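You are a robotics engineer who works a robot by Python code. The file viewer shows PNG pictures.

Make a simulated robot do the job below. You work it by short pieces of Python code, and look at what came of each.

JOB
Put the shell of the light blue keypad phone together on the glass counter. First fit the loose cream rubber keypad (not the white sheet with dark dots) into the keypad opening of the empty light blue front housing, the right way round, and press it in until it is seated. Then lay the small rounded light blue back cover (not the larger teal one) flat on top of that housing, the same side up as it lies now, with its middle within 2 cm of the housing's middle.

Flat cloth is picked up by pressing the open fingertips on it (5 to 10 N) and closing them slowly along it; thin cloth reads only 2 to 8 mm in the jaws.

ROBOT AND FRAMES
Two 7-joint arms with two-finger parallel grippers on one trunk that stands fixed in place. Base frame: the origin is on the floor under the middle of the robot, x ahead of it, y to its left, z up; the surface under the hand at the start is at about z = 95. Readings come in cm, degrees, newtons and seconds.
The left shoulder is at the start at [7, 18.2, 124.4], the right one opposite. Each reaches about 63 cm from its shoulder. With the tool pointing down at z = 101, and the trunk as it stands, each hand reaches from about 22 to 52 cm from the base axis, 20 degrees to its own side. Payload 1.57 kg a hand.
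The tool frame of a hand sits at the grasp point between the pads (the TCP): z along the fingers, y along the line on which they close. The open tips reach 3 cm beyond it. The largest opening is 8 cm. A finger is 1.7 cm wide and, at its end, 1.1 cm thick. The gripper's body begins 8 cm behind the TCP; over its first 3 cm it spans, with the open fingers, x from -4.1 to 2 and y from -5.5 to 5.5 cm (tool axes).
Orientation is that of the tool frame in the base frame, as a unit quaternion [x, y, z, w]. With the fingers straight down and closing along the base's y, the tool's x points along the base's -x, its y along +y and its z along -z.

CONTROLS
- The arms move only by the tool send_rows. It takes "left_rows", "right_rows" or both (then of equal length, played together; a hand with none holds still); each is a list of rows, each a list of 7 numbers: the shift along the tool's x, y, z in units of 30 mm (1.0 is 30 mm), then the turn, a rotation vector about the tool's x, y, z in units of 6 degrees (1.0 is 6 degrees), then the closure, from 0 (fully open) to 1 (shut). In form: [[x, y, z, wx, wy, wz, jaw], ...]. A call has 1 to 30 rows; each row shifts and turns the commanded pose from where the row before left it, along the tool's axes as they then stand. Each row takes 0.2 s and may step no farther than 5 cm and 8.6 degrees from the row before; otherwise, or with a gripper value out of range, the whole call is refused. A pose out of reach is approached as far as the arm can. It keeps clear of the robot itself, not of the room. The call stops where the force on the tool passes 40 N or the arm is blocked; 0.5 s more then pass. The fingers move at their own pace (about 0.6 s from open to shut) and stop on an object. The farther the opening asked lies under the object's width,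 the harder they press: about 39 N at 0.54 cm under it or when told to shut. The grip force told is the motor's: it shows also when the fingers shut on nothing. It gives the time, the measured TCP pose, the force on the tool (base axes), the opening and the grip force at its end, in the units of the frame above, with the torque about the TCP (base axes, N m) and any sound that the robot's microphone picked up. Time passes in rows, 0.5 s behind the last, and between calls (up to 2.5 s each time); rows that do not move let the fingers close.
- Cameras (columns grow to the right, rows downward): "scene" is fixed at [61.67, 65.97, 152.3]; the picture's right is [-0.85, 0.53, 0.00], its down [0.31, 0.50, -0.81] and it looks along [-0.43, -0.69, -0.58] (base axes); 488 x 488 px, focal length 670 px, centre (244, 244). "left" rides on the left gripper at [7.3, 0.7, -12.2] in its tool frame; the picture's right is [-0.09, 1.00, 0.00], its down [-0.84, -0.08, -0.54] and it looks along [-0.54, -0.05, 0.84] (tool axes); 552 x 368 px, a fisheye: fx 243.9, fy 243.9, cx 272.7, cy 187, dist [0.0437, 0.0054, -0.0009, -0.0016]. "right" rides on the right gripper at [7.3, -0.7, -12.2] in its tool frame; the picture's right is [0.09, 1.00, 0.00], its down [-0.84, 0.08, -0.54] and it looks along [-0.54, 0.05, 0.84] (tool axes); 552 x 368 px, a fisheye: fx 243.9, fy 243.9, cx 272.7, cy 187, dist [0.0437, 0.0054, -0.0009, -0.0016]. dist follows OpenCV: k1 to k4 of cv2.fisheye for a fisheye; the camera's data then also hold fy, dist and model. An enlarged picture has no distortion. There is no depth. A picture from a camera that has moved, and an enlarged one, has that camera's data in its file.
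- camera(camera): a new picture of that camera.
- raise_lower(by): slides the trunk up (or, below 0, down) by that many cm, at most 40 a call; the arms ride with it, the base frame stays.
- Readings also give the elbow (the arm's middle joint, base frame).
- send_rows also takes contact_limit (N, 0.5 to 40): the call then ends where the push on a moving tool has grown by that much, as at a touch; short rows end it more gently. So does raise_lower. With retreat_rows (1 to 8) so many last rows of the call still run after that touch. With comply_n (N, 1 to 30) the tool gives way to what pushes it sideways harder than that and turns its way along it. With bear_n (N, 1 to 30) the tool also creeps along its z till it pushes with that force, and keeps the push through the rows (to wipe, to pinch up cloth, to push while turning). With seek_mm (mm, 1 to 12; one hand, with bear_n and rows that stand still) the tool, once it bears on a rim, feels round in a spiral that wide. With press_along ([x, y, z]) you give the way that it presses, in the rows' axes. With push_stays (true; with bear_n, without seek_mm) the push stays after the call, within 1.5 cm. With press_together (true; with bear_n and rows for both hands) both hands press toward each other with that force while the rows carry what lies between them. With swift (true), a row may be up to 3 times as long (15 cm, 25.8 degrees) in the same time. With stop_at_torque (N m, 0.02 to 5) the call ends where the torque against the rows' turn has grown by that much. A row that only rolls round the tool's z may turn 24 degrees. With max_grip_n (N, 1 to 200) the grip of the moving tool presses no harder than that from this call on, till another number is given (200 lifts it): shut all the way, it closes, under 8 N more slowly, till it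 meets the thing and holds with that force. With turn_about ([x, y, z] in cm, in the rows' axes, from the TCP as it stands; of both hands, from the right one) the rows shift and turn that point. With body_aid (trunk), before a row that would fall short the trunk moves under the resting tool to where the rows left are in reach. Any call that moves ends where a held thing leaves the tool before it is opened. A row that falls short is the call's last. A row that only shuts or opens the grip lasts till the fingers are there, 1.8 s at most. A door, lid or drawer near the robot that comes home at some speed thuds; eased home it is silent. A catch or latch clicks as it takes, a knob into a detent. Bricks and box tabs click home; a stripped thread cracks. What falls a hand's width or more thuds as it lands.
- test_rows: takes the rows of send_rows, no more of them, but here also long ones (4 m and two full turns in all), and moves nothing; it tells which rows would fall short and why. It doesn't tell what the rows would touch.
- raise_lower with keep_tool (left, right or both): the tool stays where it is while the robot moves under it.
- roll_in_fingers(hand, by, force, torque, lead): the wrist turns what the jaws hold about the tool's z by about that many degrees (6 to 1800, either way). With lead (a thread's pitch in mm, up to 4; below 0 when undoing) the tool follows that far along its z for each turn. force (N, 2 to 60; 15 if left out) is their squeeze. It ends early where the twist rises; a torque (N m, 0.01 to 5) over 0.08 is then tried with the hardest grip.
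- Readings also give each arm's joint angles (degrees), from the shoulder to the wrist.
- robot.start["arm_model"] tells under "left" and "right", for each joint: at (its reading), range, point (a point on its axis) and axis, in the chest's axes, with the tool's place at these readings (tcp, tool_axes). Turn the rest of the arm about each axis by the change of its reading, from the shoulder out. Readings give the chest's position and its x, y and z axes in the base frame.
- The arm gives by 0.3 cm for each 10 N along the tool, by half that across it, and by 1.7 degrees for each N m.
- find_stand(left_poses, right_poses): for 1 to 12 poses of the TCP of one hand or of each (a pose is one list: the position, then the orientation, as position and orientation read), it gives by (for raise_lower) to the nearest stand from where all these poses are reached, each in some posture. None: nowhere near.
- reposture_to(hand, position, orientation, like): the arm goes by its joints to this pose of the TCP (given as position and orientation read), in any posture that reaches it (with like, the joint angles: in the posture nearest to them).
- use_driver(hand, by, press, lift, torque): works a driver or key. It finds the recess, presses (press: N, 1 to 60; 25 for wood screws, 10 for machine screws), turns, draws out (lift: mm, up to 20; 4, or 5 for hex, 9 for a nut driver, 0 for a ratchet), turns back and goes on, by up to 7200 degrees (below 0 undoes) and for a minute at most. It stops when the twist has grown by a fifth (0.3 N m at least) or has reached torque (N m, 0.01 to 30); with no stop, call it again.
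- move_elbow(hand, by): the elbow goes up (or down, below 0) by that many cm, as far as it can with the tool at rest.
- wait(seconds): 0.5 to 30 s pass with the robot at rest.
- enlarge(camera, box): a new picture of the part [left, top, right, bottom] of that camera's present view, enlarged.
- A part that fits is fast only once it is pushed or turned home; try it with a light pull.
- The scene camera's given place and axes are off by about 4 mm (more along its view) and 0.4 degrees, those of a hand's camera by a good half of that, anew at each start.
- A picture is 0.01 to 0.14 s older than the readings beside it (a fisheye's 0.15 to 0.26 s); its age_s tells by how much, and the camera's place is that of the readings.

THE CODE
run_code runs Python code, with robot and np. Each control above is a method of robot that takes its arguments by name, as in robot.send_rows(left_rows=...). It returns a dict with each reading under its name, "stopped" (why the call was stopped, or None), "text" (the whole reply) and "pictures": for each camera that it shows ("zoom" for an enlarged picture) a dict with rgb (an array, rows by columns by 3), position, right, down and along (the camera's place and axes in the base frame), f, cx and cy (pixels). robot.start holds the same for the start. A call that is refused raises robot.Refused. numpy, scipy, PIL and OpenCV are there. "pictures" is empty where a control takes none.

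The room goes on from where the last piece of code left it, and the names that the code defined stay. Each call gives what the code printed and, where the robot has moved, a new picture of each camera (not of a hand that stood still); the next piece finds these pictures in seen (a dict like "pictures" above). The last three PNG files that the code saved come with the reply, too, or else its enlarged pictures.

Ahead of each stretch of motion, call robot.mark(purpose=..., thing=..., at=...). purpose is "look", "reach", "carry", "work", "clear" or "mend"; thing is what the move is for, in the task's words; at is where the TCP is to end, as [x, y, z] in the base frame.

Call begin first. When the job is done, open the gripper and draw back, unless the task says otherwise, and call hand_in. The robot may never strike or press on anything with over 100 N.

Request:
begin()

```text
The code runs in /workdir/runs/start0.
t: 0.0
left_position: [22.31, 24.3, 119.81]
left_orientation: [-0.002, 1.0, 0.0, -0.001]
left_force: [-0.5, 0.3, -0.2]
left_wrist_torque: [-0.02, -0.02, -0.01]
left_finger_gap: 8.0
left_gripper_force: 0.1
left_joint angles: [10.4, 119.0, 26.7, 126.0, -44.2, 99.3, -135.5]
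left_elbow: [6.83, 36.71, 136.07]
right_position: [37.74, -4.16, 114.8]
right_orientation: [0.0, 1.0, 0.0, -0.001]
right_force: [-0.6, -0.8, 0.1]
right_wrist_torque: [-0.01, 0.04, -0.01]
right_finger_gap: 8.02
right_gripper_force: 0.1
right_joint angles: [108.1, 14.1, -86.3, 78.2, -74.2, 101.2, -113.7]
right_elbow: [27.49, -21.34, 131.2]
trunk travel left (down, up): [-88.1, 5.9]
chest position: [0.31, 0.17, 124.4]
chest axes: [[1.0, 0.0, -0.0021], [0.0, 1.0, -0.0012], [0.0021, 0.0012, 1.0]]
at 0 s; pictures: scene, right, left
```

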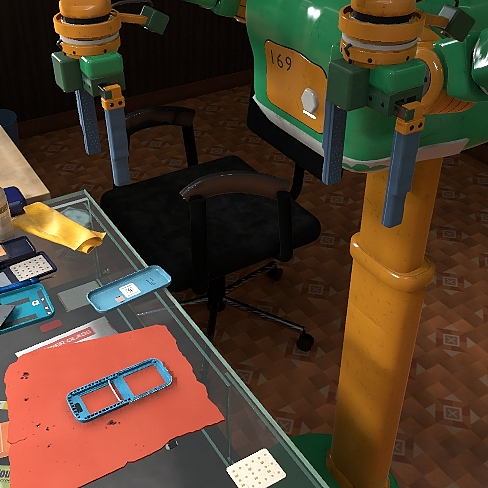

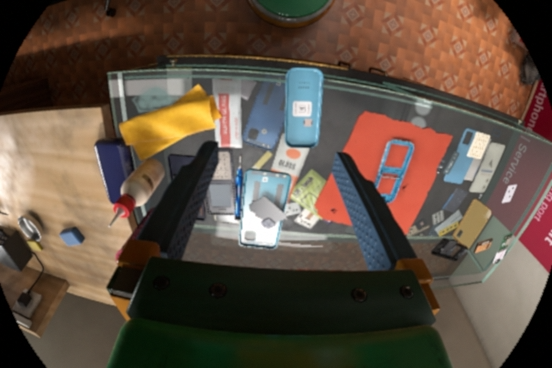

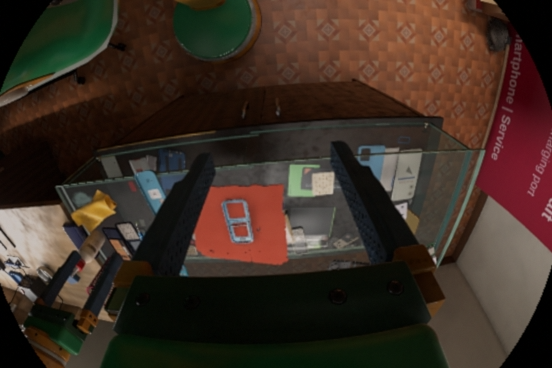

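```python
from PIL import Image
import cv2
P0=robot.start['pictures']
for k,v in P0.items(): print(k,{a:b for a,b in v.items() if a!='rgb'})
def zoom(cam,box,name):
    r=robot.enlarge(camera=cam,box=box); z=r['pictures']['zoom']
    Image.fromarray(z['rgb']).save(name+'.png'); print(name,z['rgb'].shape,{a:b for a,b in z.items() if a!='rgb'}); return z
zs_h=zoom('scene',[58,330,182,454],'s_h')
zs_k=zoom('scene',[215,408,295,488],'s_k')
zs_c=zoom('scene',[78,238,178,338],'s_c')
```

```text
scene {'position': array([ 61.67,  65.97, 152.3 ]), 'right': array([-0.85  ,  0.5268,  0.    ]), 'down': array([ 0.308 ,  0.4969, -0.8113]), 'along': array([-0.4275, -0.6896, -0.5846]), 'f': 670.4, 'cx': 244.0, 'cy': 244.0, 'age_s': 0.06}
right {'position': array([ 30.48,  -4.67, 126.86]), 'right': array([-9.330e-02,  9.956e-01, -3.000e-04]), 'down': array([0.8373, 0.0786, 0.5409]), 'along': array([ 0.5386,  0.0501, -0.8411]), 'f': 243.9, 'cx': 272.7, 'cy': 187.0, 'fy': 243.9, 'dist': array([ 0.0437,  0.0054, -0.0009, -0.0016]), 'model': 'fisheye', 'age_s': 0.233}
left {'position': array([ 15.06,  24.99, 132.05]), 'right': array([ 0.0901,  0.9959, -0.0012]), 'down': array([ 0.8366, -0.075 ,  0.5427]), 'along': array([ 0.5404, -0.0499, -0.84  ]), 'f': 243.9, 'cx': 272.7, 'cy': 187.0, 'fy': 243.9, 'dist': array([ 0.0437,  0.0054, -0.0009, -0.0016]), 'model': 'fisheye', 'age_s': 0.164}
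s_h (488, 488, 3) {'position': array([ 61.67,  65.97, 152.3 ]), 'right': array([-0.85  ,  0.5268,  0.    ]), 'down': array([ 0.308 ,  0.4969, -0.8113]), 'along': array([-0.4275, -0.6896, -0.5846]), 'f': 2638.3, 'cx': 732.0, 'cy': -338.5, 'age_s': 0.06}
s_k (488, 488, 3) {'position': array([ 61.67,  65.97, 152.3 ]), 'right': array([-0.85  ,  0.5268,  0.    ]), 'down': array([ 0.308 ,  0.4969, -0.8113]), 'along': array([-0.4275, -0.6896, -0.5846]), 'f': 4089.3, 'cx': 176.9, 'cy': -1000.4, 'age_s': 0.06}
s_c (488, 488, 3) {'position': array([ 61.67,  65.97, 152.3 ]), 'right': array([-0.85  ,  0.5268,  0.    ]), 'down': array([ 0.308 ,  0.4969, -0.8113]), 'along': array([-0.4275, -0.6896, -0.5846]), 'f': 3271.5, 'cx': 810.1, 'cy': 29.3, 'age_s': 0.06}
at 0 s; pictures: s_h.png, s_k.png, s_c.png
```

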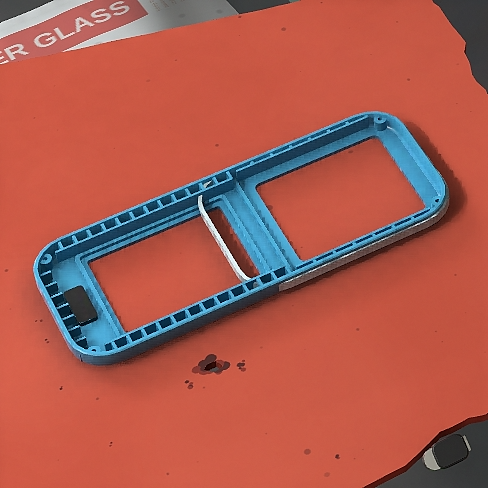

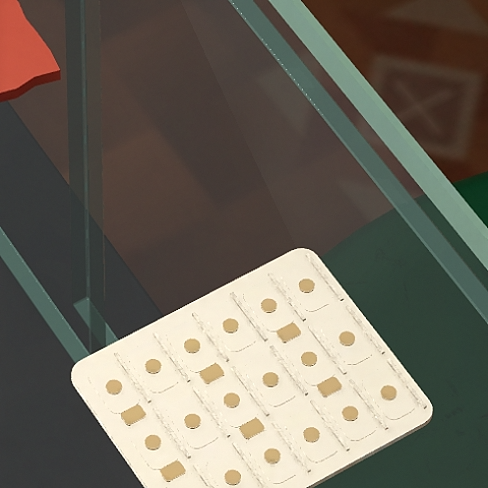

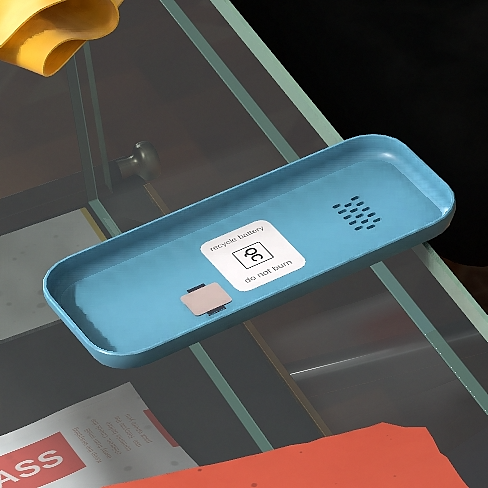

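```python
zl_h=zoom('left',[205,188,270,253],'l_h')
zl_k=zoom('left',[297,158,347,208],'l_k')
zr_h=zoom('right',[355,130,435,210],'r_h')
```

```text
l_h (552, 552, 3) {'position': array([ 15.06,  24.99, 132.05]), 'right': array([ 0.0901,  0.9959, -0.0012]), 'down': array([ 0.8366, -0.075 ,  0.5427]), 'along': array([ 0.5404, -0.0499, -0.84  ]), 'f': 1977.2, 'cx': 573.8, 'cy': -7.7, 'age_s': 0.164}
l_k (552, 552, 3) {'position': array([ 15.06,  24.99, 132.05]), 'right': array([ 0.0901,  0.9959, -0.0012]), 'down': array([ 0.8366, -0.075 ,  0.5427]), 'along': array([ 0.5404, -0.0499, -0.84  ]), 'f': 2059.2, 'cx': -151.2, 'cy': 311.2, 'age_s': 0.164}
r_h (552, 552, 3) {'position': array([ 30.48,  -4.67, 126.86]), 'right': array([-9.330e-02,  9.956e-01, -3.000e-04]), 'down': array([0.8373, 0.0786, 0.5409]), 'along': array([ 0.5386,  0.0501, -0.8411]), 'f': 1285.5, 'cx': -449.5, 'cy': 381.8, 'age_s': 0.233}
at 0 s; pictures: l_h.png, l_k.png, r_h.png
```

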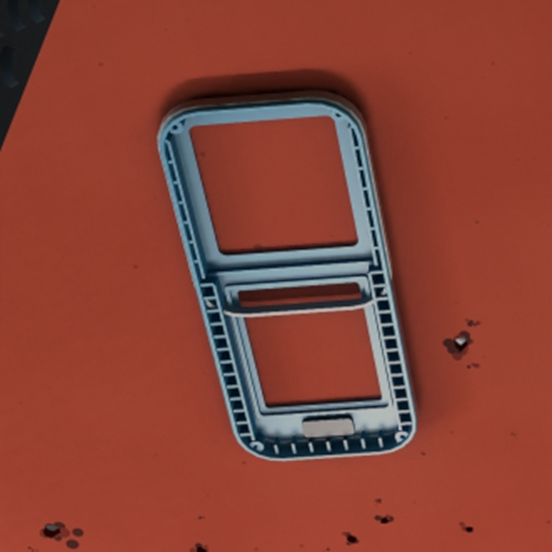

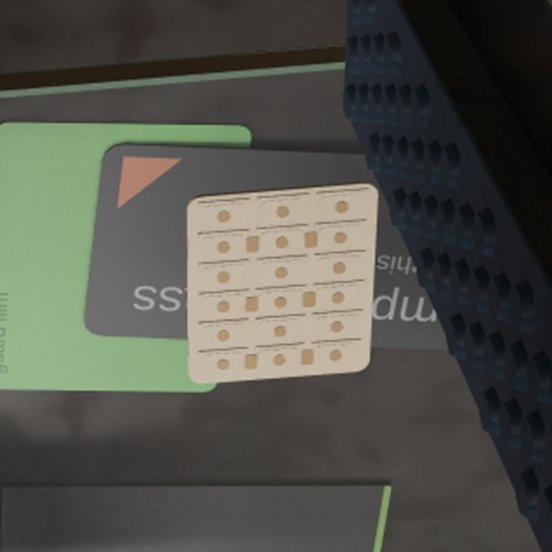

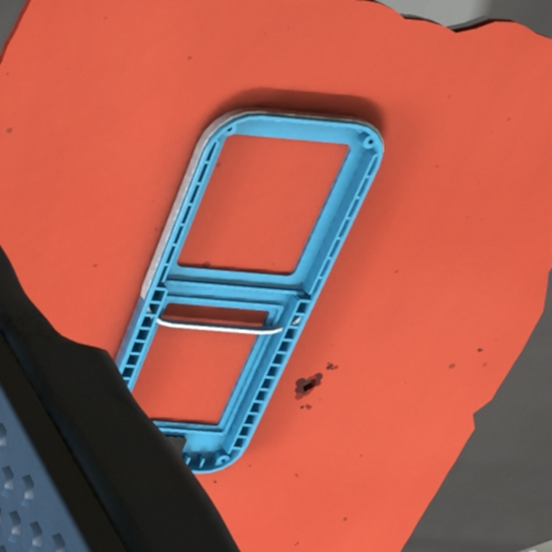

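```python
zr_c=zoom('right',[255,58,355,158],'r_c')
zr_k=zoom('right',[455,120,505,170],'r_k')
zr_all=zoom('right',[170,40,470,270],'r_all')
```

```text
r_c (552, 552, 3) {'position': array([ 30.48,  -4.67, 126.86]), 'right': array([-9.330e-02,  9.956e-01, -3.000e-04]), 'down': array([0.8373, 0.0786, 0.5409]), 'along': array([ 0.5386,  0.0501, -0.8411]), 'f': 1153.7, 'cx': 101.4, 'cy': 689.6, 'age_s': 0.233}
r_k (552, 552, 3) {'position': array([ 30.48,  -4.67, 126.86]), 'right': array([-9.330e-02,  9.956e-01, -3.000e-04]), 'down': array([0.8373, 0.0786, 0.5409]), 'along': array([ 0.5386,  0.0501, -0.8411]), 'f': 1223.5, 'cx': -1096.1, 'cy': 564.5, 'age_s': 0.233}
r_all (552, 552, 3) {'position': array([ 30.48,  -4.67, 126.86]), 'right': array([-9.330e-02,  9.956e-01, -3.000e-04]), 'down': array([0.8373, 0.0786, 0.5409]), 'along': array([ 0.5386,  0.0501, -0.8411]), 'f': 332.1, 'cx': 165.9, 'cy': 346.4, 'age_s': 0.233}
at 0 s; pictures: r_c.png, r_k.png, r_all.png
```

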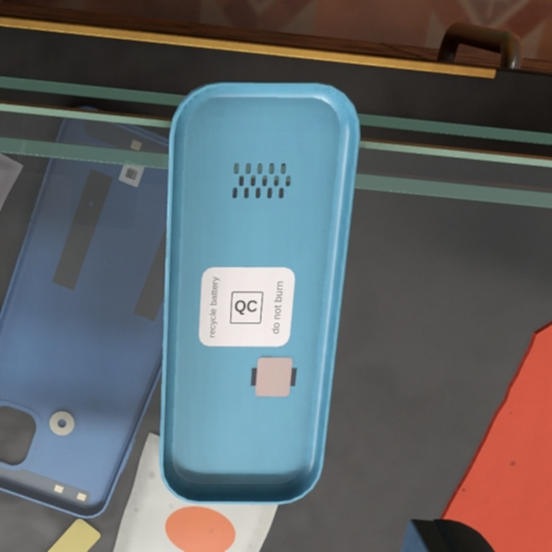

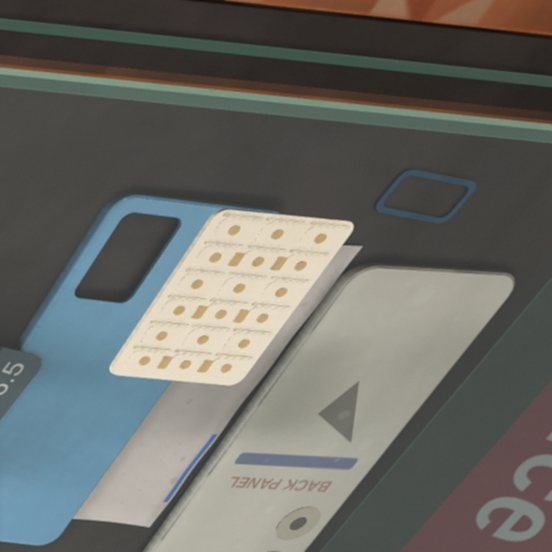

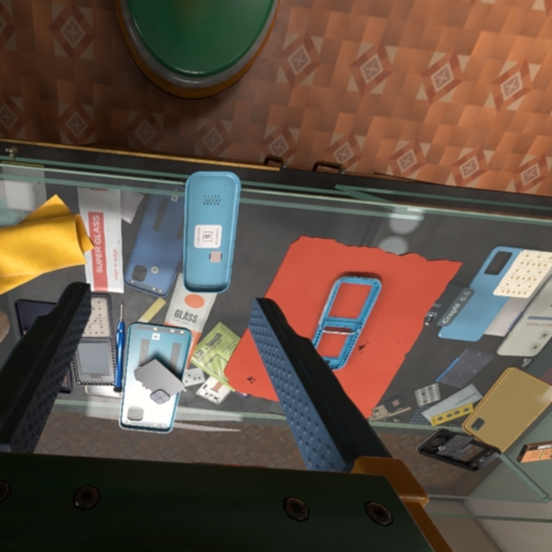

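```python
def ray(c,u,v):
    if c.get('model')=='fisheye':
        K=np.array([[c['f'],0,c['cx']],[0,c['fy'],c['cy']],[0,0,1]])
        p=cv2.fisheye.undistortPoints(np.array([[[u,v]]],float),K,np.array(c['dist'],float))[0,0]
        x,y=p
    else:
        x=(u-c['cx'])/c['f']; y=(v-c['cy'])/c['f']
    d=x*np.array(c['right'])+y*np.array(c['down'])+np.array(c['along'])
    return np.array(c['position'],float), d/np.linalg.norm(d)
def onz(c,u,v,z):
    o,d=ray(c,u,v); return o+d*(z-o[2])/d[2]
def tri(obs):
    A=np.zeros((3,3));b=np.zeros(3);R=[]
    for c,u,v in obs:
        o,d=ray(c,u,v);M=np.eye(3)-np.outer(d,d);A+=M;b+=M@o;R.append((o,M))
    p=np.linalg.solve(A,b); return p,[round(float(np.linalg.norm(M@(p-o))),2) for o,M in R]
def proj(c,P):
    P=np.asarray(P,float); q=P-np.array(c['position'])
    x=q@np.array(c['right']);y=q@np.array(c['down']);z=q@np.array(c['along'])
    return np.stack([c['cx']+c['f']*x/z,c['cy']+c['f']*y/z],-1)
def ortho(c,cx,cy,z,half,n=800):
    # top view: image up = +x, image left = +y
    s=np.linspace(half,-half,n)
    X,Y=np.meshgrid(cx+s,cy+s,indexing='ij')
    uv=proj(c,np.stack([X,Y,np.full_like(X,z)],-1)).astype(np.float32)
    return cv2.remap(c['rgb'],uv[...,0]-.5,uv[...,1]-.5,cv2.INTER_CUBIC)
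np.set_printoptions(precision=2,suppress=True)
print('keypad dots')
for o in [[(zs_k,306.5,286),(zl_k,223.5,216),(zr_k,233.5,230)],[(zs_k,388.5,392.5),(zl_k,341.5,207),(zr_k,320,238.5)],[(zs_k,113.5,387),(zl_k,223,364),(zr_k,144.5,360.5)],[(zs_k,152.5,442),(zl_k,279.5,360),(zr_k,185,364)]]:
    print(tri(o),tri(o[1:]),tri(o[:2]))
print('opening')
for o in [[(zs_h,378,137),(zl_h,190,126),(zr_h,230,135)],[(zs_h,426,205),(zl_h,334,116),(zr_h,350,145)],[(zs_h,256,186),(zl_h,219,254),(zr_h,177,265)],[(zs_h,302,262),(zl_h,358,243),(zr_h,294,274)]]:
    print(tri(o),tri(o[1:]),tri(o[:2]))
print('cover')
for o in [[(zs_c,254,257),(zr_c,246.5,307)],[(zs_c,207,299),(zr_c,274,377)],[(zs_c,358,213),(zr_c,262,181)]]:
    print(tri(o))
for nm,c in [('a',zs_k),('b',zl_k),('c',zr_k)]:
    pass
```

```text
keypad dots
(array([37.21, 30.8 , 95.14]), [0.11, 0.07, 0.12]) (array([37.1 , 30.73, 95.3 ]), [0.03, 0.03]) (array([37.26, 30.74, 95.  ]), [0.02, 0.02])
(array([37.22, 33.22, 95.13]), [0.11, 0.07, 0.11]) (array([37.1 , 33.14, 95.3 ]), [0.03, 0.03]) (array([37.26, 33.18, 95.  ]), [0.02, 0.02])
(array([40.93, 30.81, 95.15]), [0.14, 0.06, 0.15]) (array([40.77, 30.73, 95.33]), [0.01, 0.01]) (array([41.01, 30.75, 95.01]), [0.04, 0.04])
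(array([40.93, 32.02, 95.14]), [0.14, 0.05, 0.14]) (array([40.78, 31.95, 95.31]), [0.0, 0.0]) (array([41.01, 31.97, 95.02]), [0.04, 0.04])
opening
(array([41.47, 13.81, 95.5 ]), [0.15, 0.12, 0.16]) (array([41.26, 13.78, 95.77]), [0.02, 0.02]) (array([41.56, 13.65, 95.31]), [0.02, 0.02])
(array([41.47, 17.06, 95.51]), [0.16, 0.03, 0.15]) (array([41.32, 17.06, 95.65]), [0.02, 0.02]) (array([41.56, 16.97, 95.4 ]), [0.06, 0.06])
(array([45.29, 13.76, 95.53]), [0.18, 0.12, 0.2]) (array([45.01, 13.74, 95.83]), [0.0, 0.0]) (array([45.41, 13.59, 95.34]), [0.0, 0.0])
(array([45.3 , 17.1 , 95.48]), [0.21, 0.09, 0.22]) (array([45.03, 17.07, 95.74]), [0.01, 0.01]) (array([45.44, 16.94, 95.3 ]), [0.04, 0.04])
cover
(array([38.31, -0.12, 95.33]), [0.14, 0.14])
(array([40.11,  0.93, 95.39]), [0.15, 0.15])
(array([35.15, -0.24, 95.44]), [0.12, 0.12])
at 0 s; pictures: none, as the robot has not moved
```

```python
ims=[ortho(zs_k,39.1,32,95.05,3.2,600),ortho(zl_k,39.1,32,95.2,3.2,600),ortho(zr_k,39.1,32,95.25,3.2,600)]
Image.fromarray(np.hstack(ims)).save('k_o.png')
ims=[ortho(zs_h,46.3,15.3,95.35,7,900)[:,200:700],ortho(zl_h,46.3,15.3,95.5,7,900)[:,200:700],ortho(zr_h,46.3,15.3,95.6,7,900)[:,200:700]]
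Image.fromarray(np.hstack(ims)).save('h_o.png')
Image.fromarray(zs_k['rgb'][230:488,60:450]).resize((1170,774),Image.LANCZOS).save('k_big.png')
```

```text
at 0 s; pictures: k_o.png, h_o.png, k_big.png
```

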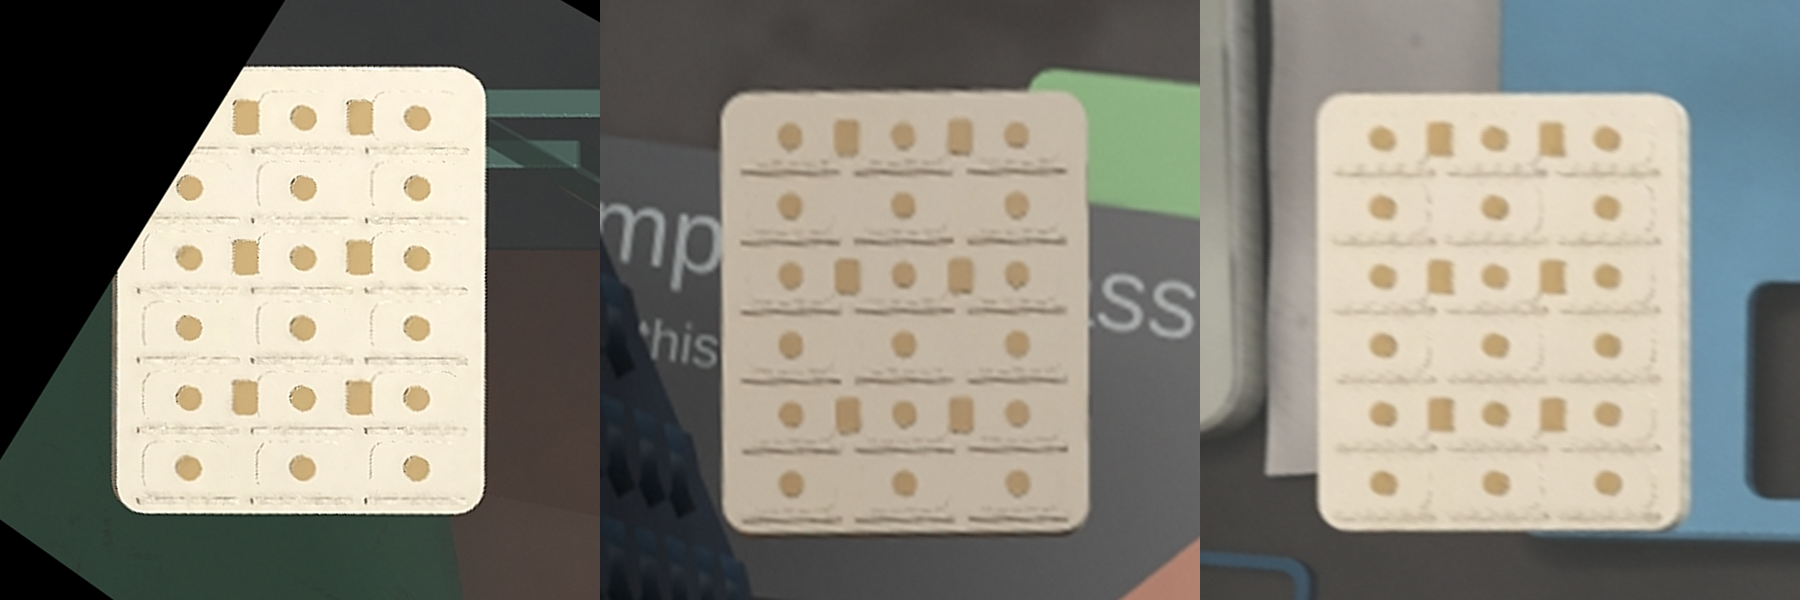

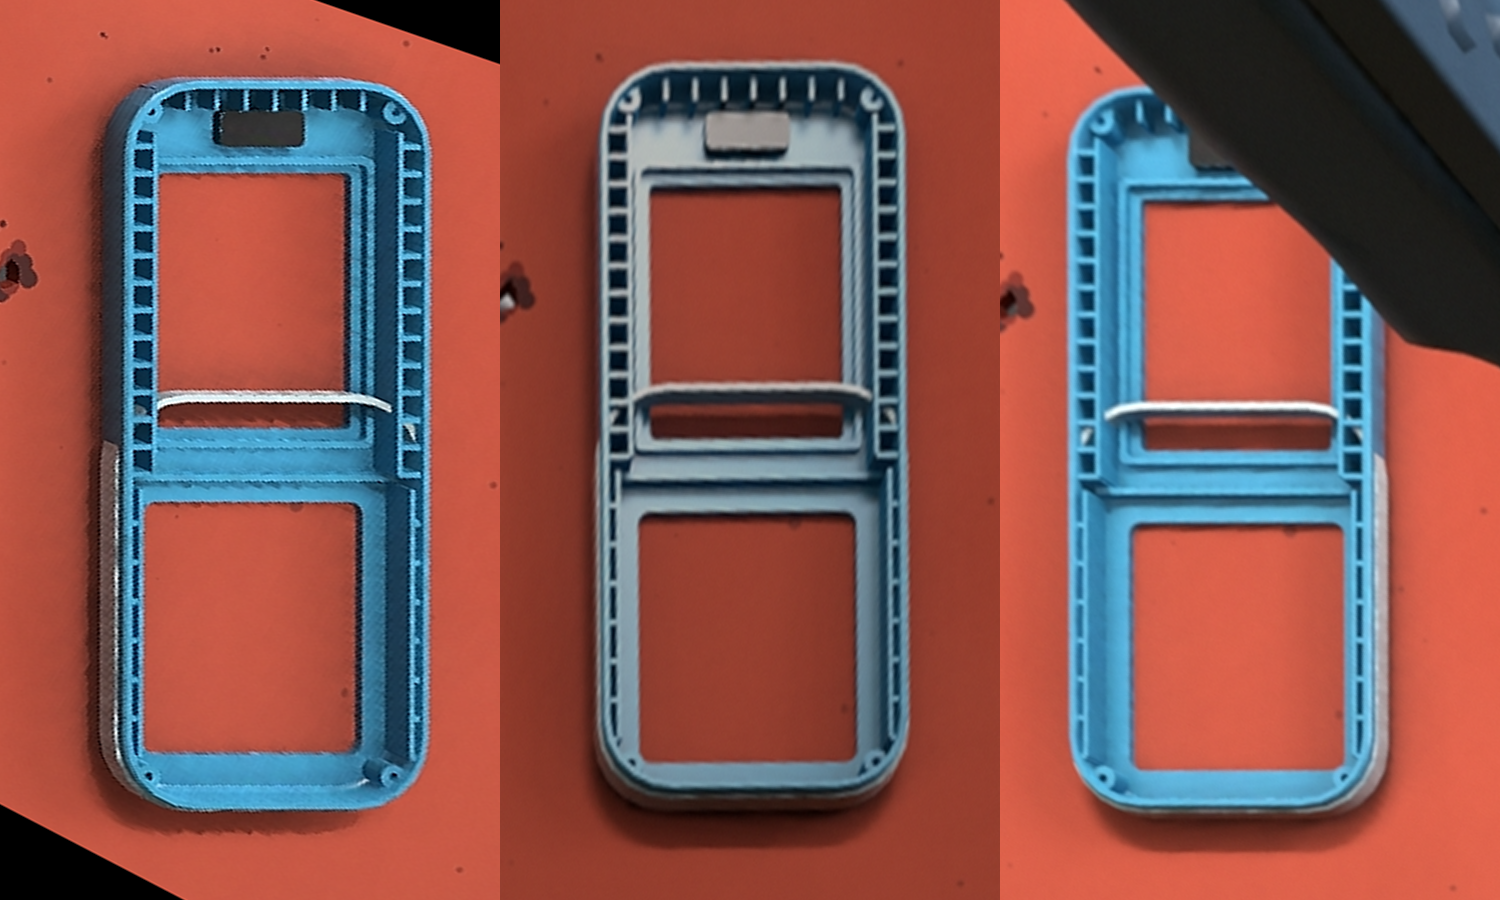

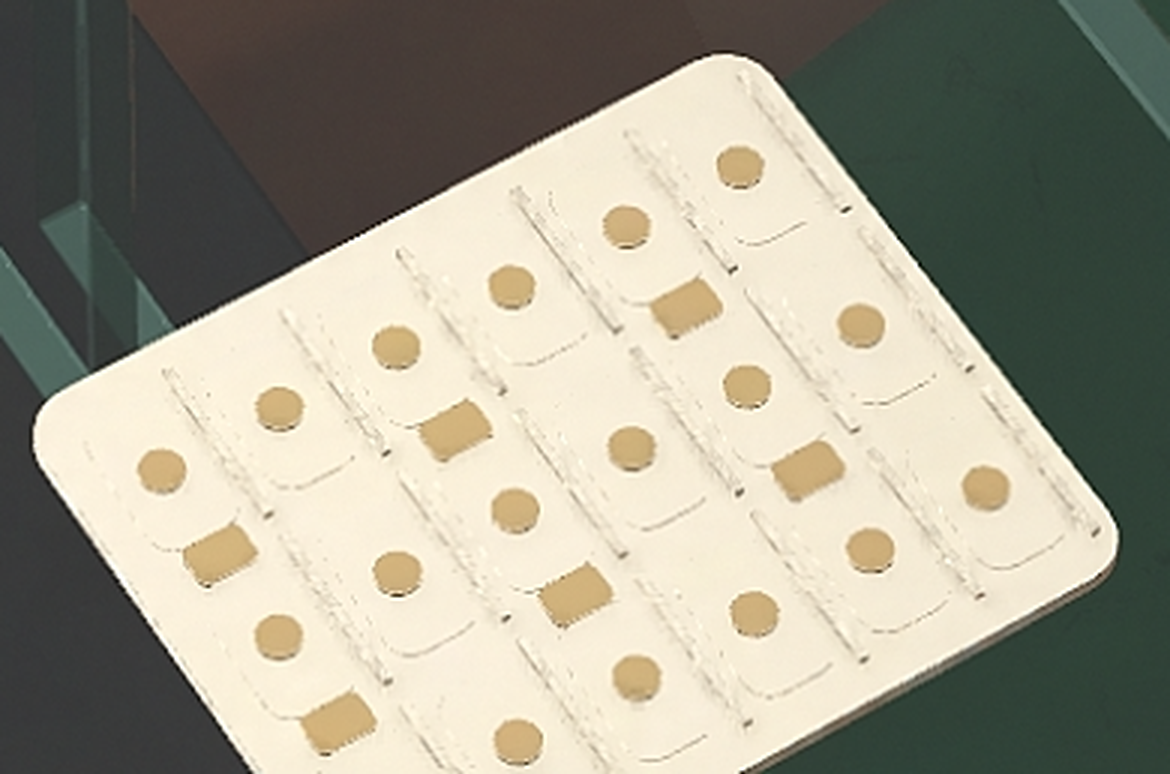

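```python
zs_f=zoom('scene',[315,140,415,240],'s_f')
zl_f1=zoom('left',[175,140,235,200],'l_f1')
zl_f2=zoom('left',[315,130,375,190],'l_f2')
print(robot.start['arm_model']['left'])
print([k for k in robot.start])
```

```text
s_f (488, 488, 3) {'position': array([ 61.67,  65.97, 152.3 ]), 'right': array([-0.85,  0.53,  0.  ]), 'down': array([ 0.31,  0.5 , -0.81]), 'along': array([-0.43, -0.69, -0.58]), 'f': 3271.5, 'cx': -346.5, 'cy': 507.5, 'age_s': 0.06}
l_f1 (552, 552, 3) {'position': array([ 15.06,  24.99, 132.05]), 'right': array([ 0.09,  1.  , -0.  ]), 'down': array([ 0.84, -0.07,  0.54]), 'along': array([ 0.54, -0.05, -0.84]), 'f': 2051.4, 'cx': 871.4, 'cy': 427.8, 'age_s': 0.164}
l_f2 (552, 552, 3) {'position': array([ 15.06,  24.99, 132.05]), 'right': array([ 0.09,  1.  , -0.  ]), 'down': array([ 0.84, -0.07,  0.54]), 'along': array([ 0.54, -0.05, -0.84]), 'f': 2009.9, 'cx': -351.9, 'cy': 514.2, 'age_s': 0.164}
{'at': [10.36, 119.04, 26.73, 125.97, -44.22, 99.25, -135.53], 'range': [[-66.0, 170.0], [-23.0, 147.0], [-147.0, 147.0], [2.0, 144.0], [-164.0, 164.0], [-115.0, 115.0], [-172.0, 172.0]], 'point': [[6.74, 12.84, 0.01], [6.74, 18.06, 0.02], [6.16, 23.78, 3.15], [6.62, 36.65, 11.69], [12.06, 33.49, 14.33], [21.73, 24.03, 16.57], [21.75, 24.03, 11.07]], 'axis': [[0.0, -1.0, -0.0012], [0.9833, -0.0002, 0.1819], [0.0883, -0.8737, -0.4783], [0.5843, 0.4343, -0.6855], [-0.7048, 0.6904, -0.1633], [0.6993, 0.7148, 0.0035], [-0.0042, -0.0007, 1.0]], 'slides': [False, False, False, False, False, False, False], 'tcp': [21.82, 24.04, -4.43], 'tool_axes': [[-1.0, -0.0017, -0.0042], [-0.0017, 1.0, 0.0007], [0.0042, 0.0007, -1.0]]}
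['stopped', 'text', 't', 'left_position', 'left_orientation', 'left_force', 'left_wrist_torque', 'left_finger_gap', 'left_gripper_force', 'left_joint angles', 'left_elbow', 'right_position', 'right_orientation', 'right_force', 'right_wrist_torque', 'right_finger_gap', 'right_gripper_force', 'right_joint angles', 'right_elbow', 'trunk travel left (down, up)', 'chest position', 'chest axes', 'pictures', 'arm_model']
at 0 s; pictures: s_f.png, l_f1.png, l_f2.png
```

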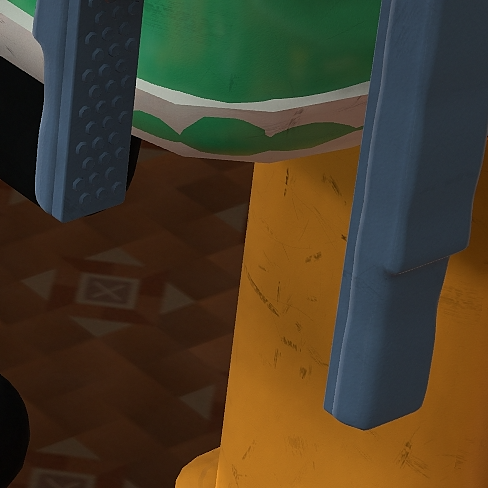

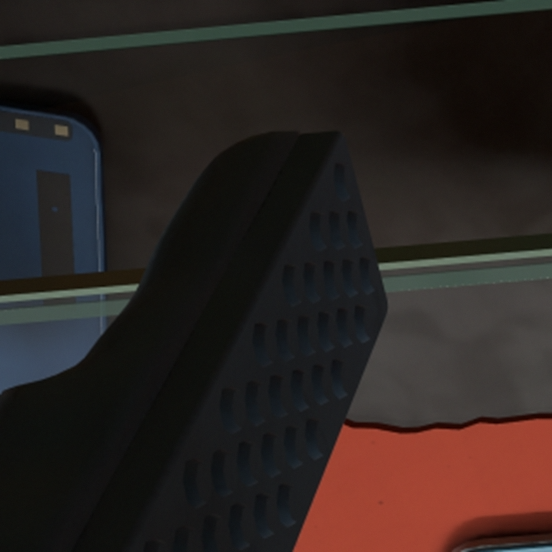

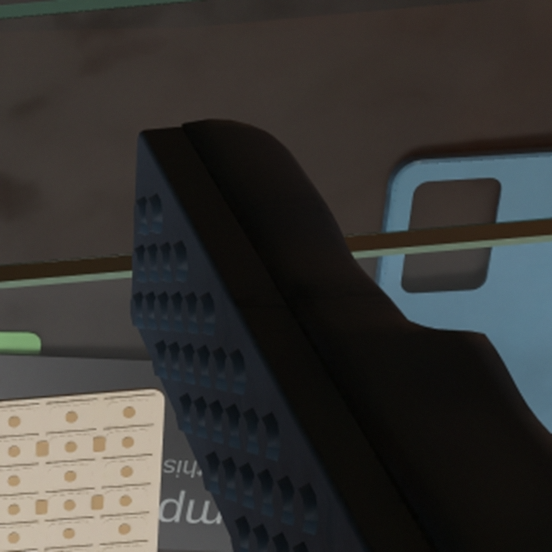

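```python
from scipy.spatial.transform import Rotation as Rot, Slerp
S=robot.start
state={'left':(np.array(S['left_position']),Rot.from_quat(S['left_orientation'])),'right':(np.array(S['right_position']),Rot.from_quat(S['right_orientation']))}
pL0,RL0=state['left']; pR0,RR0=state['right']
for nm,o in [('-y,+x',[(zl_f1,339,131),(zs_f,125,203)]),('-y,-x',[(zl_f1,388,308),(zs_f,62,222)])]:
    p,e=tri(o); print(nm,RL0.inv().apply(p-pL0),e)
p,e=tri([(zl_f2,133,322),(zs_f,324,409)]);print(RL0.inv().apply(p-pL0),e)
for c,u,v,y in [(zl_f1,339,131,-4),(zl_f1,388,308,-4),(zl_f2,139,130,4),(zl_f2,133,322,4)]:
    p=onz(c,u,v,pL0[2]-3); print(RL0.inv().apply(p-pL0))
for x in(.85,-.85):
  for y in(-4,4): print(x,y,proj(zs_f,pL0+RL0.apply([x,y,3])))
RD=Rot.from_quat([0,1,0,0])
def rows_path(p0,R0,poses,jaws):
    rows=[];p=np.array(p0,float);R=R0
    for (q,Q),j in zip(poses,jaws):
        d=R.inv().apply(np.array(q)-p)/3; w=np.degrees((R.inv()*Q).as_rotvec())/6
        rows.append([*map(float,d),*map(float,w),float(j)]); p=np.array(q,float);R=Q
    return rows
def smooth(n):
    t=np.arange(1,n+1)/n; return 0.35*t+0.65*(3*t*t-2*t**3)
def curve(p0,R0,p1,R1,n,ctrl=()):
    pts=[np.array(p0,float)]+[np.array(c,float) for c in ctrl]+[np.array(p1,float)]
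    sl=Slerp([0,1],Rot.concatenate([R0,R1])); out=[]
    for s in smooth(n):
        q=pts
        while len(q)>1: q=[(1-s)*a+s*b for a,b in zip(q,q[1:])]
        out.append((q[0],sl(min(s,1))))
    return out
rows=rows_path(pL0,RL0,curve(pL0,RL0,[39,32,102],RD,12),np.linspace(0,.3,12))
print(robot.test_rows(left_rows=rows)['text'])
```

```text
-y,+x [ 0.79 -4.15  2.82] [0.04, 0.04]
-y,-x [-0.86 -4.15  2.79] [0.0, 0.0]
[-0.89  4.04  2.81] [0.03, 0.03]
[ 0.69 -4.25  3.  ]
[-0.96 -4.21  3.  ]
[0.73 4.05 3.  ]
[-1.01  4.06  3.  ]
0.85 -4 [129.85 211.35]
0.85 4 [387.93 388.78]
-0.85 -4 [ 66.27 233.43]
-0.85 4 [321.79 414.84]
every row is in reach
at 0 s; pictures: scene
```

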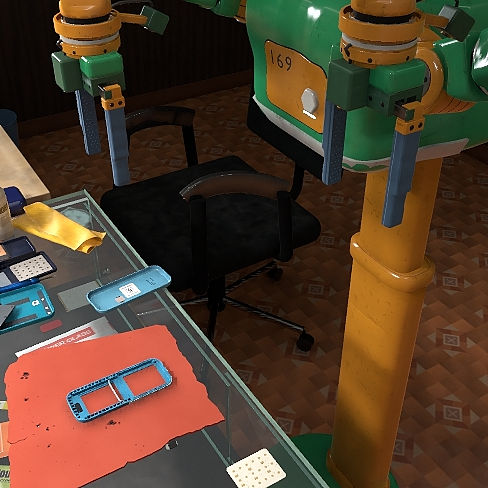

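```python
log=[]
cmd={'left':[pL0.copy(),RL0,0.0],'right':[pR0.copy(),RR0,0.0]}
def pose(r,h): return np.array(r[h+'_position'],float),Rot.from_quat(r[h+'_orientation'])
def send(h,poses,jaws,**kw):
    p,R,j=cmd[h]
    rows=rows_path(p,R,poses,jaws)
    r=robot.send_rows(**{h+'_rows':rows},**kw)
    cmd[h]=[np.array(poses[-1][0],float),poses[-1][1],float(jaws[-1])]
    state[h]=pose(r,h); log.append(r)
    if r['stopped']: cmd[h][0],cmd[h][1]=state[h]
    print(r['text']); return r
robot.mark(purpose='reach',thing='cream rubber keypad',at=[39,32,101.5])
r1=send('left',curve(pL0,RL0,[39,32,101.5],RD,12,ctrl=[[36,30.6,113]]),np.linspace(0.03,.35,12))
z1k=zoom('left',[215,95,335,215],'z1k')
```

```text
t: 3.8
left_position: [38.92, 31.86, 101.72]
left_orientation: [0.0, 1.0, -0.003, 0.002]
left_force: [0.6, 0.4, -0.2]
left_wrist_torque: [-0.01, 0.05, 0.03]
left_finger_gap: 5.12
left_gripper_force: 0.0
left_joint angles: [-54.8, 129.7, 28.1, 83.4, -61.1, 61.8, -166.5]
left_elbow: [20.28, 34.35, 131.46]
right_position: [37.76, -4.13, 114.81]
right_orientation: [0.0, 1.0, -0.001, -0.002]
right_force: [-0.1, 0.8, 0.1]
right_wrist_torque: [-0.03, -0.01, 0.03]
right_finger_gap: 8.02
right_gripper_force: 0.1
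right_joint angles: [108.2, 14.1, -86.2, 78.4, -74.1, 101.3, -113.5]
right_elbow: [27.48, -21.15, 131.44]
left joints allow a turn about the tool's z of: [10.0, -350.0]
trunk travel left (down, up): [-88.1, 5.9]
chest position: [0.32, 0.28, 124.42]
chest axes: [[1.0, 0.0, -0.003], [0.0, 1.0, -0.0013], [0.003, 0.0013, 1.0]]
z1k (552, 552, 3) {'position': array([ 31.61,  32.57, 113.82]), 'right': array([ 0.09,  1.  , -0.01]), 'down': array([ 0.83, -0.08,  0.55]), 'along': array([ 0.54, -0.06, -0.84]), 'f': 1056.5, 'cx': 264.9, 'cy': 426.0, 'age_s': 0.175}
at 4 s; pictures: scene, left, z1k.png
```

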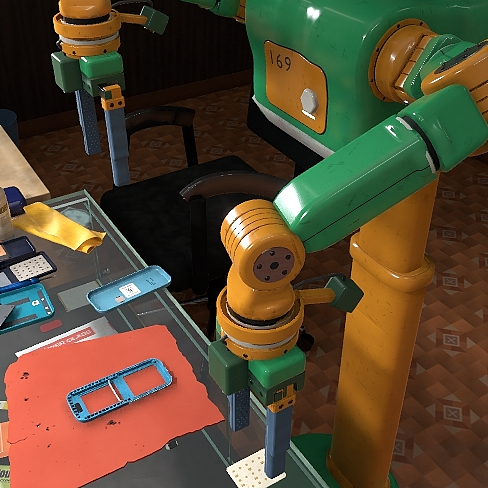

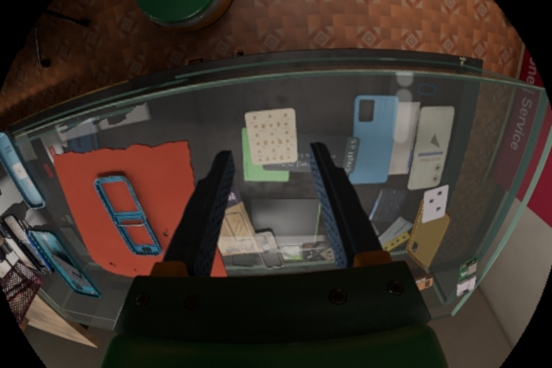

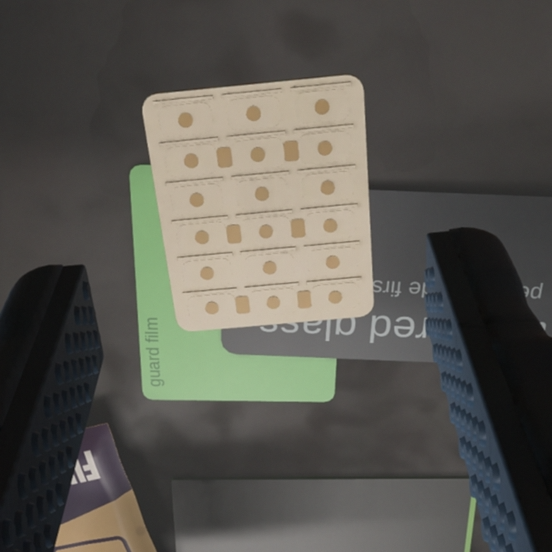

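```python
z1k2=zoom('left',[236,100,308,172],'z1k2')
z1h=zoom('left',[82,168,172,258],'z1h')
zs1=zoom('scene',[215,408,295,488],'zs1')
from scipy import ndimage as ndi
def dots(c,corners):
    # corners: px of dots (row0=-x end,-y),(row0,+y),(row5,-y),(row5,+y)
    H=cv2.getPerspectiveTransform(np.float32([[0,0],[0,2],[5,0],[5,2]]),np.float32(corners))
    im=c['rgb'].astype(float); f=(im[...,0]-im[...,2])/(im[...,0]+1)
    out={}
    for i in range(6):
        for j in range(3):
            u,v=cv2.perspectiveTransform(np.float32([[[i,j]]]),H)[0,0]
            u2,v2=cv2.perspectiveTransform(np.float32([[[i,j+.22]]]),H)[0,0]; r=np.hypot(u2-u,v2-v)
            if v>im.shape[0]-9 or u>im.shape[1]-9: continue
            Y,X=np.mgrid[:im.shape[0],:im.shape[1]]+.5
            for it in range(3):
                m=np.hypot(X-u,Y-v)<r; lo=np.percentile(f[m],25); hi=np.percentile(f[m],92)
                w=np.clip((f-lo)/(hi-lo)*2-.5,0,1)*m; u=(w*X).sum()/w.sum(); v=(w*Y).sum()/w.sum()
            out[i,j]=(u,v)
    return out
D_l0=dots(zl_k,[[223.5,216],[341.5,207],[223,364],[335.5,355]])
D_r0=dots(zr_k,[[233.5,230],[320,238.5],[144.5,360.5],[226,368]])
D_s0=dots(zs_k,[[306.5,286],[388.5,392.5],[113.5,387],[192,500]])
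D_l1=dots(z1k,[[185.5,120],[322,106.5],[211.5,308],[335,297]])
for k in [(0,0),(0,2),(5,0),(5,2),(2,1),(3,1)]:
    print(k,tri([(zl_k,*D_l0[k]),(z1k,*D_l1[k])]),tri([(zr_k,*D_r0[k]),(z1k,*D_l1[k])]),tri([(zs_k,*D_s0[k]),(z1k,*D_l1[k])]) if k in D_s0 else None)
np.set_printoptions(precision=4)
print(z1k['position'],z1k['right'],z1k['down'],z1k2['position'],z1k2['right'],z1k2['down']); print(r1['left_orientation'])
np.set_printoptions(precision=3)
```

```text
z1k2 (552, 552, 3) {'position': array([ 31.61,  32.57, 113.82]), 'right': array([ 0.09,  1.  , -0.01]), 'down': array([ 0.83, -0.08,  0.55]), 'along': array([ 0.54, -0.06, -0.84]), 'f': 1774.6, 'cx': 281.2, 'cy': 661.3, 'age_s': 0.175}
z1h (552, 552, 3) {'position': array([ 31.61,  32.57, 113.82]), 'right': array([ 0.09,  1.  , -0.01]), 'down': array([ 0.83, -0.08,  0.55]), 'along': array([ 0.54, -0.06, -0.84]), 'f': 1005.9, 'cx': 989.3, 'cy': 139.5, 'age_s': 0.175}
zs1 (488, 488, 3) {'position': array([ 61.67,  65.97, 152.3 ]), 'right': array([-0.85,  0.53,  0.  ]), 'down': array([ 0.31,  0.5 , -0.81]), 'along': array([-0.43, -0.69, -0.58]), 'f': 4089.3, 'cx': 176.9, 'cy': -1000.4, 'age_s': 0.071}
(0, 0) (array([36.94, 30.63, 95.63]), [0.07, 0.07]) (array([37.06, 30.56, 95.49]), [0.03, 0.03]) (array([37.2 , 30.53, 94.78]), [0.06, 0.06])
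(0, 2) (array([36.95, 33.01, 95.59]), [0.08, 0.08]) (array([37.06, 32.95, 95.48]), [0.03, 0.03]) (array([37.2 , 32.99, 94.78]), [0.04, 0.04])
(5, 0) (array([40.49, 30.64, 95.79]), [0.05, 0.05]) (array([40.72, 30.58, 95.48]), [0.03, 0.03]) (array([40.98, 30.55, 94.84]), [0.05, 0.05])
(5, 2) (array([40.46, 32.99, 95.83]), [0.06, 0.06]) (array([40.72, 32.96, 95.47]), [0.03, 0.03]) None
(2, 1) (array([38.36, 31.82, 95.69]), [0.06, 0.06]) (array([38.52, 31.76, 95.48]), [0.03, 0.03]) (array([38.71, 31.77, 94.8 ]), [0.05, 0.05])
(3, 1) (array([39.07, 31.82, 95.73]), [0.06, 0.06]) (array([39.25, 31.77, 95.48]), [0.03, 0.03]) (array([39.47, 31.77, 94.81]), [0.05, 0.05])
[ 31.61  32.57 113.82] [ 0.0946  0.9955 -0.0055] [ 0.8344 -0.0763  0.5457] [ 31.61  32.57 113.82] [ 0.0946  0.9955 -0.0055] [ 0.8344 -0.0763  0.5457]
[0.0, 1.0, -0.003, 0.002]
at 4 s; pictures: z1k2.png, z1h.png, zs1.png
```

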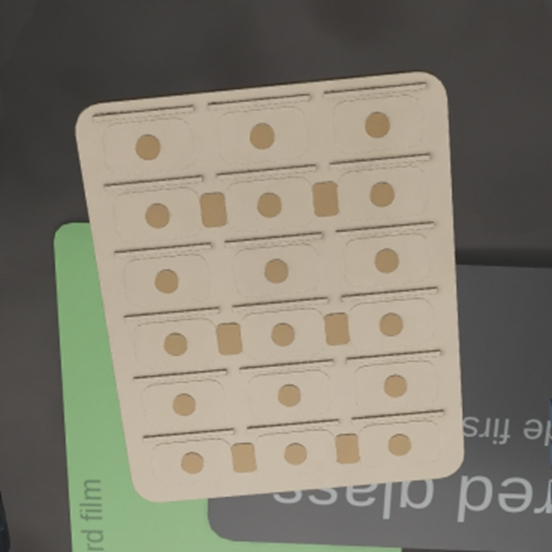

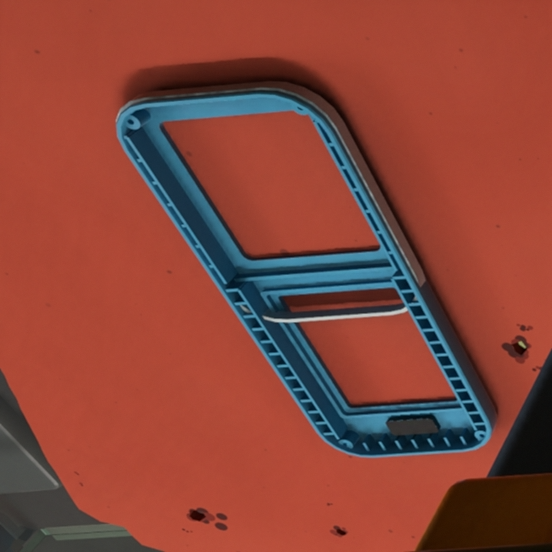

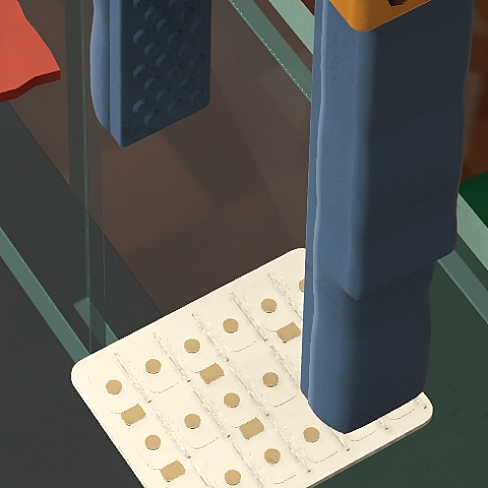

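```python
from scipy.optimize import least_squares
# obs: (camname, frame id, cam dict, point name, u, v, sigma px)
OBS=[]
def add(cam,fr,c,d,s=1.2):
    for k,(u,v) in d.items(): OBS.append((cam,fr,c,k,u,v,s))
FR={'L0':(pL0,RL0),'R0':(pR0,RR0),'L1':pose(r1,'left')}
for cam,fr,c,D in [('left','L0',zl_k,D_l0),('right','R0',zr_k,D_r0),('scene',None,zs_k,D_s0),('left','L1',z1k,D_l1)]:
    add(cam,fr,c,{('k','A')+k:v for k,v in D.items()},.6)
add('scene',None,zs_h,{'b00':(380.5,120),'b01':(436.5,199.5),'b10':(47,258.5),'b11':(95.5,348.5),'stain':(211,364)})
add('left','L0',zl_h,{'b00':(175,127),'b01':(339,115),'b10':(257.5,447),'b11':(401.5,436.5),'stain':(459,344),'st2':(52,530),'st3':(351,538)},1.5)
add('right','R0',zr_h,{'b00':(229,129),'b01':(369,141.5),'b11':(223,460),'stain':(308,385)},1.5)
add('left','L1',z1h,{'b00':(133,123),'b01':(301,108.5),'b10':(345.5,442),'b11':(479.5,435),'stain':(518,348),'st2':(200,515),'st3':(339.5,531)},1.5)
# finger corners: ('f',frame,sx,sy,gap)
add('left','L0',zl_f1,{('f','L0',1,-1,8.0):(339,131),('f','L0',-1,-1,8.0):(388,308)},3)
add('left','L0',zl_f2,{('f','L0',1,1,8.0):(139,130),('f','L0',-1,1,8.0):(133,322)},3)
add('scene',None,zs_f,{('f','L0',1,-1,8.0):(125,203),('f','L0',-1,-1,8.0):(62,222),('f','L0',-1,1,8.0):(324,409)},2)
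add('left','L1',z1k,{('f','L1',1,-1,5.12):(84,264),('f','L1',-1,-1,5.12):(103,360),('f','L1',1,1,5.12):(427,233),('f','L1',-1,1,5.12):(427,333)},2)
add('scene',None,zs1,{('f','L1',1,-1,5.12):(210,105),('f','L1',-1,-1,5.12):(123,147),('f','L1',-1,1,5.12):(301,394)},2)
def corr(c,m,f=None):
    # m: mount error (3 shift in cam axes,3 rot deg); f: (centre, 6 frame error)
    A=np.array([c['right'],c['down'],c['along']],float).T
    U,_,V=np.linalg.svd(A);A=U@V
    p=np.array(c['position'],float)+A@m[:3]; A=A@Rot.from_rotvec(np.radians(m[3:])).as_matrix()
    if f is not None:
        Q=Rot.from_rotvec(np.radians(f[1][3:])).as_matrix(); p=f[0]+f[1][:3]+Q@(p-f[0]); A=Q@A
    d=dict(c);d.update(position=p,right=A[:,0],down=A[:,1],along=A[:,2]);return d
PAR={}
def par(n,x0,s): 
    if n not in PAR: PAR[n]=[np.array(x0,float),np.array(s,float)*np.ones(len(x0)),np.array(x0,float)]
par('scene',[0]*6,[.3,.3,.5,.3,.3,.3]);par('left',[0]*6,[.15,.15,.25,.2,.2,.2]);par('right',[0]*6,[.15,.15,.25,.2,.2,.2])
par('pitch',[.74,1.2],1);par('fing',[.83,0,3.0,0,0],[.03,.08,.08,.02,.02])
par('kA',[39,31.8,95.3,0,0,0],[9,9,9,.05,.05,9])
def camc(X,cam,fr,c): return corr(c,X[cam],None if fr is None else (FR[fr][0],X[fr]))
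def fpose(X,fr): return FR[fr][0]+X[fr][:3],Rot.from_rotvec(np.radians(X[fr][3:]))*FR[fr][1]
def point(X,k):
    if isinstance(k,str): return X[k]
    if k[0]=='k':
        q=X['k'+k[1]];return q[:3]+Rot.from_rotvec(np.radians(q[3:])).apply([(k[2]-2.5)*X['pitch'][0],(k[3]-1)*X['pitch'][1],0])
    if k[0]=='h':
        q=X['hold'];p,R=fpose(X,k[1]);return p+R.apply(q[:3]+(Rot.from_rotvec(np.radians(q[3:]))*RD).apply([(k[2]-2.5)*X['pitch'][0],(k[3]-1)*X['pitch'][1],0]))
    if k[0]=='f':
        p,R=fpose(X,k[1]);g=X['fing'];return p+R.apply([g[3]+k[2]*g[0],g[4]+k[3]*(k[4]/2+g[1]),g[2]])
def BA(show=True):
    for fr in FR: par(fr,[0]*6,[.03,.03,.03,.12,.12,.12])
    for o in OBS:
        if isinstance(o[3],str): par(o[3],onz(o[2],o[4],o[5],95.5),50)
    names=list(PAR);sz=np.cumsum([0]+[len(PAR[n][0]) for n in names])
    un=lambda x:{n:x[a:b] for n,a,b in zip(names,sz,sz[1:])}
    x0=np.concatenate([PAR[n][0] for n in names]);s0=np.concatenate([PAR[n][1] for n in names])
    def res(x):
        X=un(x);cc={};r=[];pp={}
        for cam,fr,c,k,u,v,s in OBS:
            if id(c) not in cc: cc[id(c)]=camc(X,cam,fr,c)
            if k not in pp: pp[k]=point(X,k)
            r.append((proj(cc[id(c)],pp[k])-[u,v])/s)
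        return np.concatenate(r+[(x-x0)/s0])
    sol=least_squares(res,np.concatenate([PAR[n][2] for n in names]),loss='soft_l1',f_scale=2,max_nfev=12,x_scale='jac')
    X=un(sol.x);sd=un(np.sqrt(np.diag(np.linalg.inv(sol.jac.T@sol.jac))))
    for n in names:
        PAR[n][2]=X[n]
        if show: print(n,X[n],'+-',sd[n])
    r=sol.fun[:2*len(OBS)].reshape(-1,2);print('rms',np.sqrt((r**2).mean()))
    for o,e in zip(OBS,r):
        if abs(e).max()>2.2: print(o[0],o[1],o[3],e*o[6])
    return X
X=BA()
```

```text
scene [ 0.019 -0.1    0.362  0.072  0.014 -0.067] +- [0.167 0.197 0.151 0.156 0.138 0.094]
left [ 0.012  0.01   0.075 -0.012 -0.008  0.1  ] +- [0.067 0.075 0.108 0.118 0.116 0.106]
right [-0.289  0.003 -0.018 -0.003  0.006  0.003] +- [0.126 0.106 0.149 0.14  0.146 0.132]
pitch [0.74  1.204] +- [0.002 0.003]
fing [ 0.835  0.073  2.747 -0.014 -0.08 ] +- [0.01  0.014 0.122 0.022 0.06 ]
kA [39.006 31.81  95.27  -0.023 -0.005  0.046] +- [0.042 0.07  0.133 0.05  0.048 0.112]
L0 [ 0.006 -0.048  0.004 -0.115 -0.007 -0.084] +- [0.028 0.039 0.029 0.101 0.095 0.088]
R0 [ 0.001  0.017  0.009  0.012 -0.001  0.   ] +- [0.03  0.032 0.03  0.11  0.111 0.108]
L1 [ 0.024  0.028  0.01   0.136 -0.06  -0.021] +- [0.031 0.032 0.029 0.115 0.114 0.088]
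b00 [41.226 13.314 95.728] +- [0.059 0.084 0.145]
b01 [41.218 17.074 95.761] +- [0.054 0.079 0.142]
b10 [51.46  13.26  95.668] +- [0.086 0.099 0.158]
b11 [51.427 17.035 95.735] +- [0.075 0.087 0.149]
stain [48.768 18.877 95.423] +- [0.068 0.08  0.143]
st2 [54.363  7.363 95.455] +- [0.198 0.199 0.222]
st3 [55.28  15.116 95.668] +- [0.698 0.191 0.602]
rms 5.8573702841373985
scene None b00 [-2.098  3.838]
scene None b01 [-0.648  4.956]
scene None b10 [-3.     5.927]
scene None b11 [-1.953  5.784]
scene None stain [3.258 2.981]
left L0 b10 [-3.226 -4.355]
left L0 st2 [ 5.083 -1.421]
right R0 b00 [-7.323  1.111]
right R0 b01 [-4.975  1.705]
right R0 b11 [-8.355  1.614]
left L1 st3 [126.436  -3.179]
left L1 ('f', 'L1', 1, 1, 5.12) [5.04  2.817]
left L1 ('f', 'L1', -1, 1, 5.12) [6.178 1.409]
at 4 s; pictures: none, as the robot has not moved
```

```python
OBS[:]=[o for o in OBS if o[3] not in('st3','st2')]; PAR.pop('st3');PAR.pop('st2')
import time;t=time.time()
_ls=least_squares
def least_squares(f,x,**k): return _ls(f,x,max_nfev=8,x_scale='jac')
X=BA();print(time.time()-t)
```

```text
scene [ 0.235  0.196  0.777  0.091 -0.079 -0.045] +- [0.152 0.169 0.121 0.137 0.127 0.083]
left [ 0.153 -0.102  0.164  0.019 -0.18   0.123] +- [0.037 0.053 0.071 0.114 0.101 0.094]
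right [-0.259  0.004 -0.143  0.102 -0.135 -0.03 ] +- [0.091 0.099 0.129 0.137 0.138 0.128]
pitch [0.74  1.205] +- [0.002 0.003]
fing [ 0.835  0.068  2.957 -0.002  0.002] +- [0.009 0.011 0.07  0.02  0.02 ]
kA [38.944 31.883 95.093 -0.013 -0.001 -0.035] +- [0.038 0.037 0.082 0.048 0.047 0.104]
L0 [ 0.01  -0.02  -0.012 -0.02   0.039 -0.116] +- [0.028 0.028 0.028 0.087 0.093 0.081]
R0 [ 0.    -0.01   0.002 -0.015  0.036  0.004] +- [0.03  0.03  0.03  0.109 0.11  0.107]
L1 [-0.008  0.031  0.013  0.009 -0.058 -0.049] +- [0.028 0.028 0.028 0.095 0.106 0.083]
b00 [41.092 13.43  95.674] +- [0.049 0.052 0.09 ]
b01 [41.096 17.164 95.684] +- [0.047 0.048 0.088]
b10 [51.239 13.438 95.703] +- [0.062 0.063 0.097]
b11 [51.227 17.155 95.727] +- [0.058 0.054 0.091]
stain [48.684 18.924 95.263] +- [0.054 0.051 0.09 ]
rms 0.4453820031708973
left L1 ('f', 'L1', -1, 1, 5.12) [4.509 1.077]
0.42864370346069336
at 4 s; pictures: none, as the robot has not moved
```

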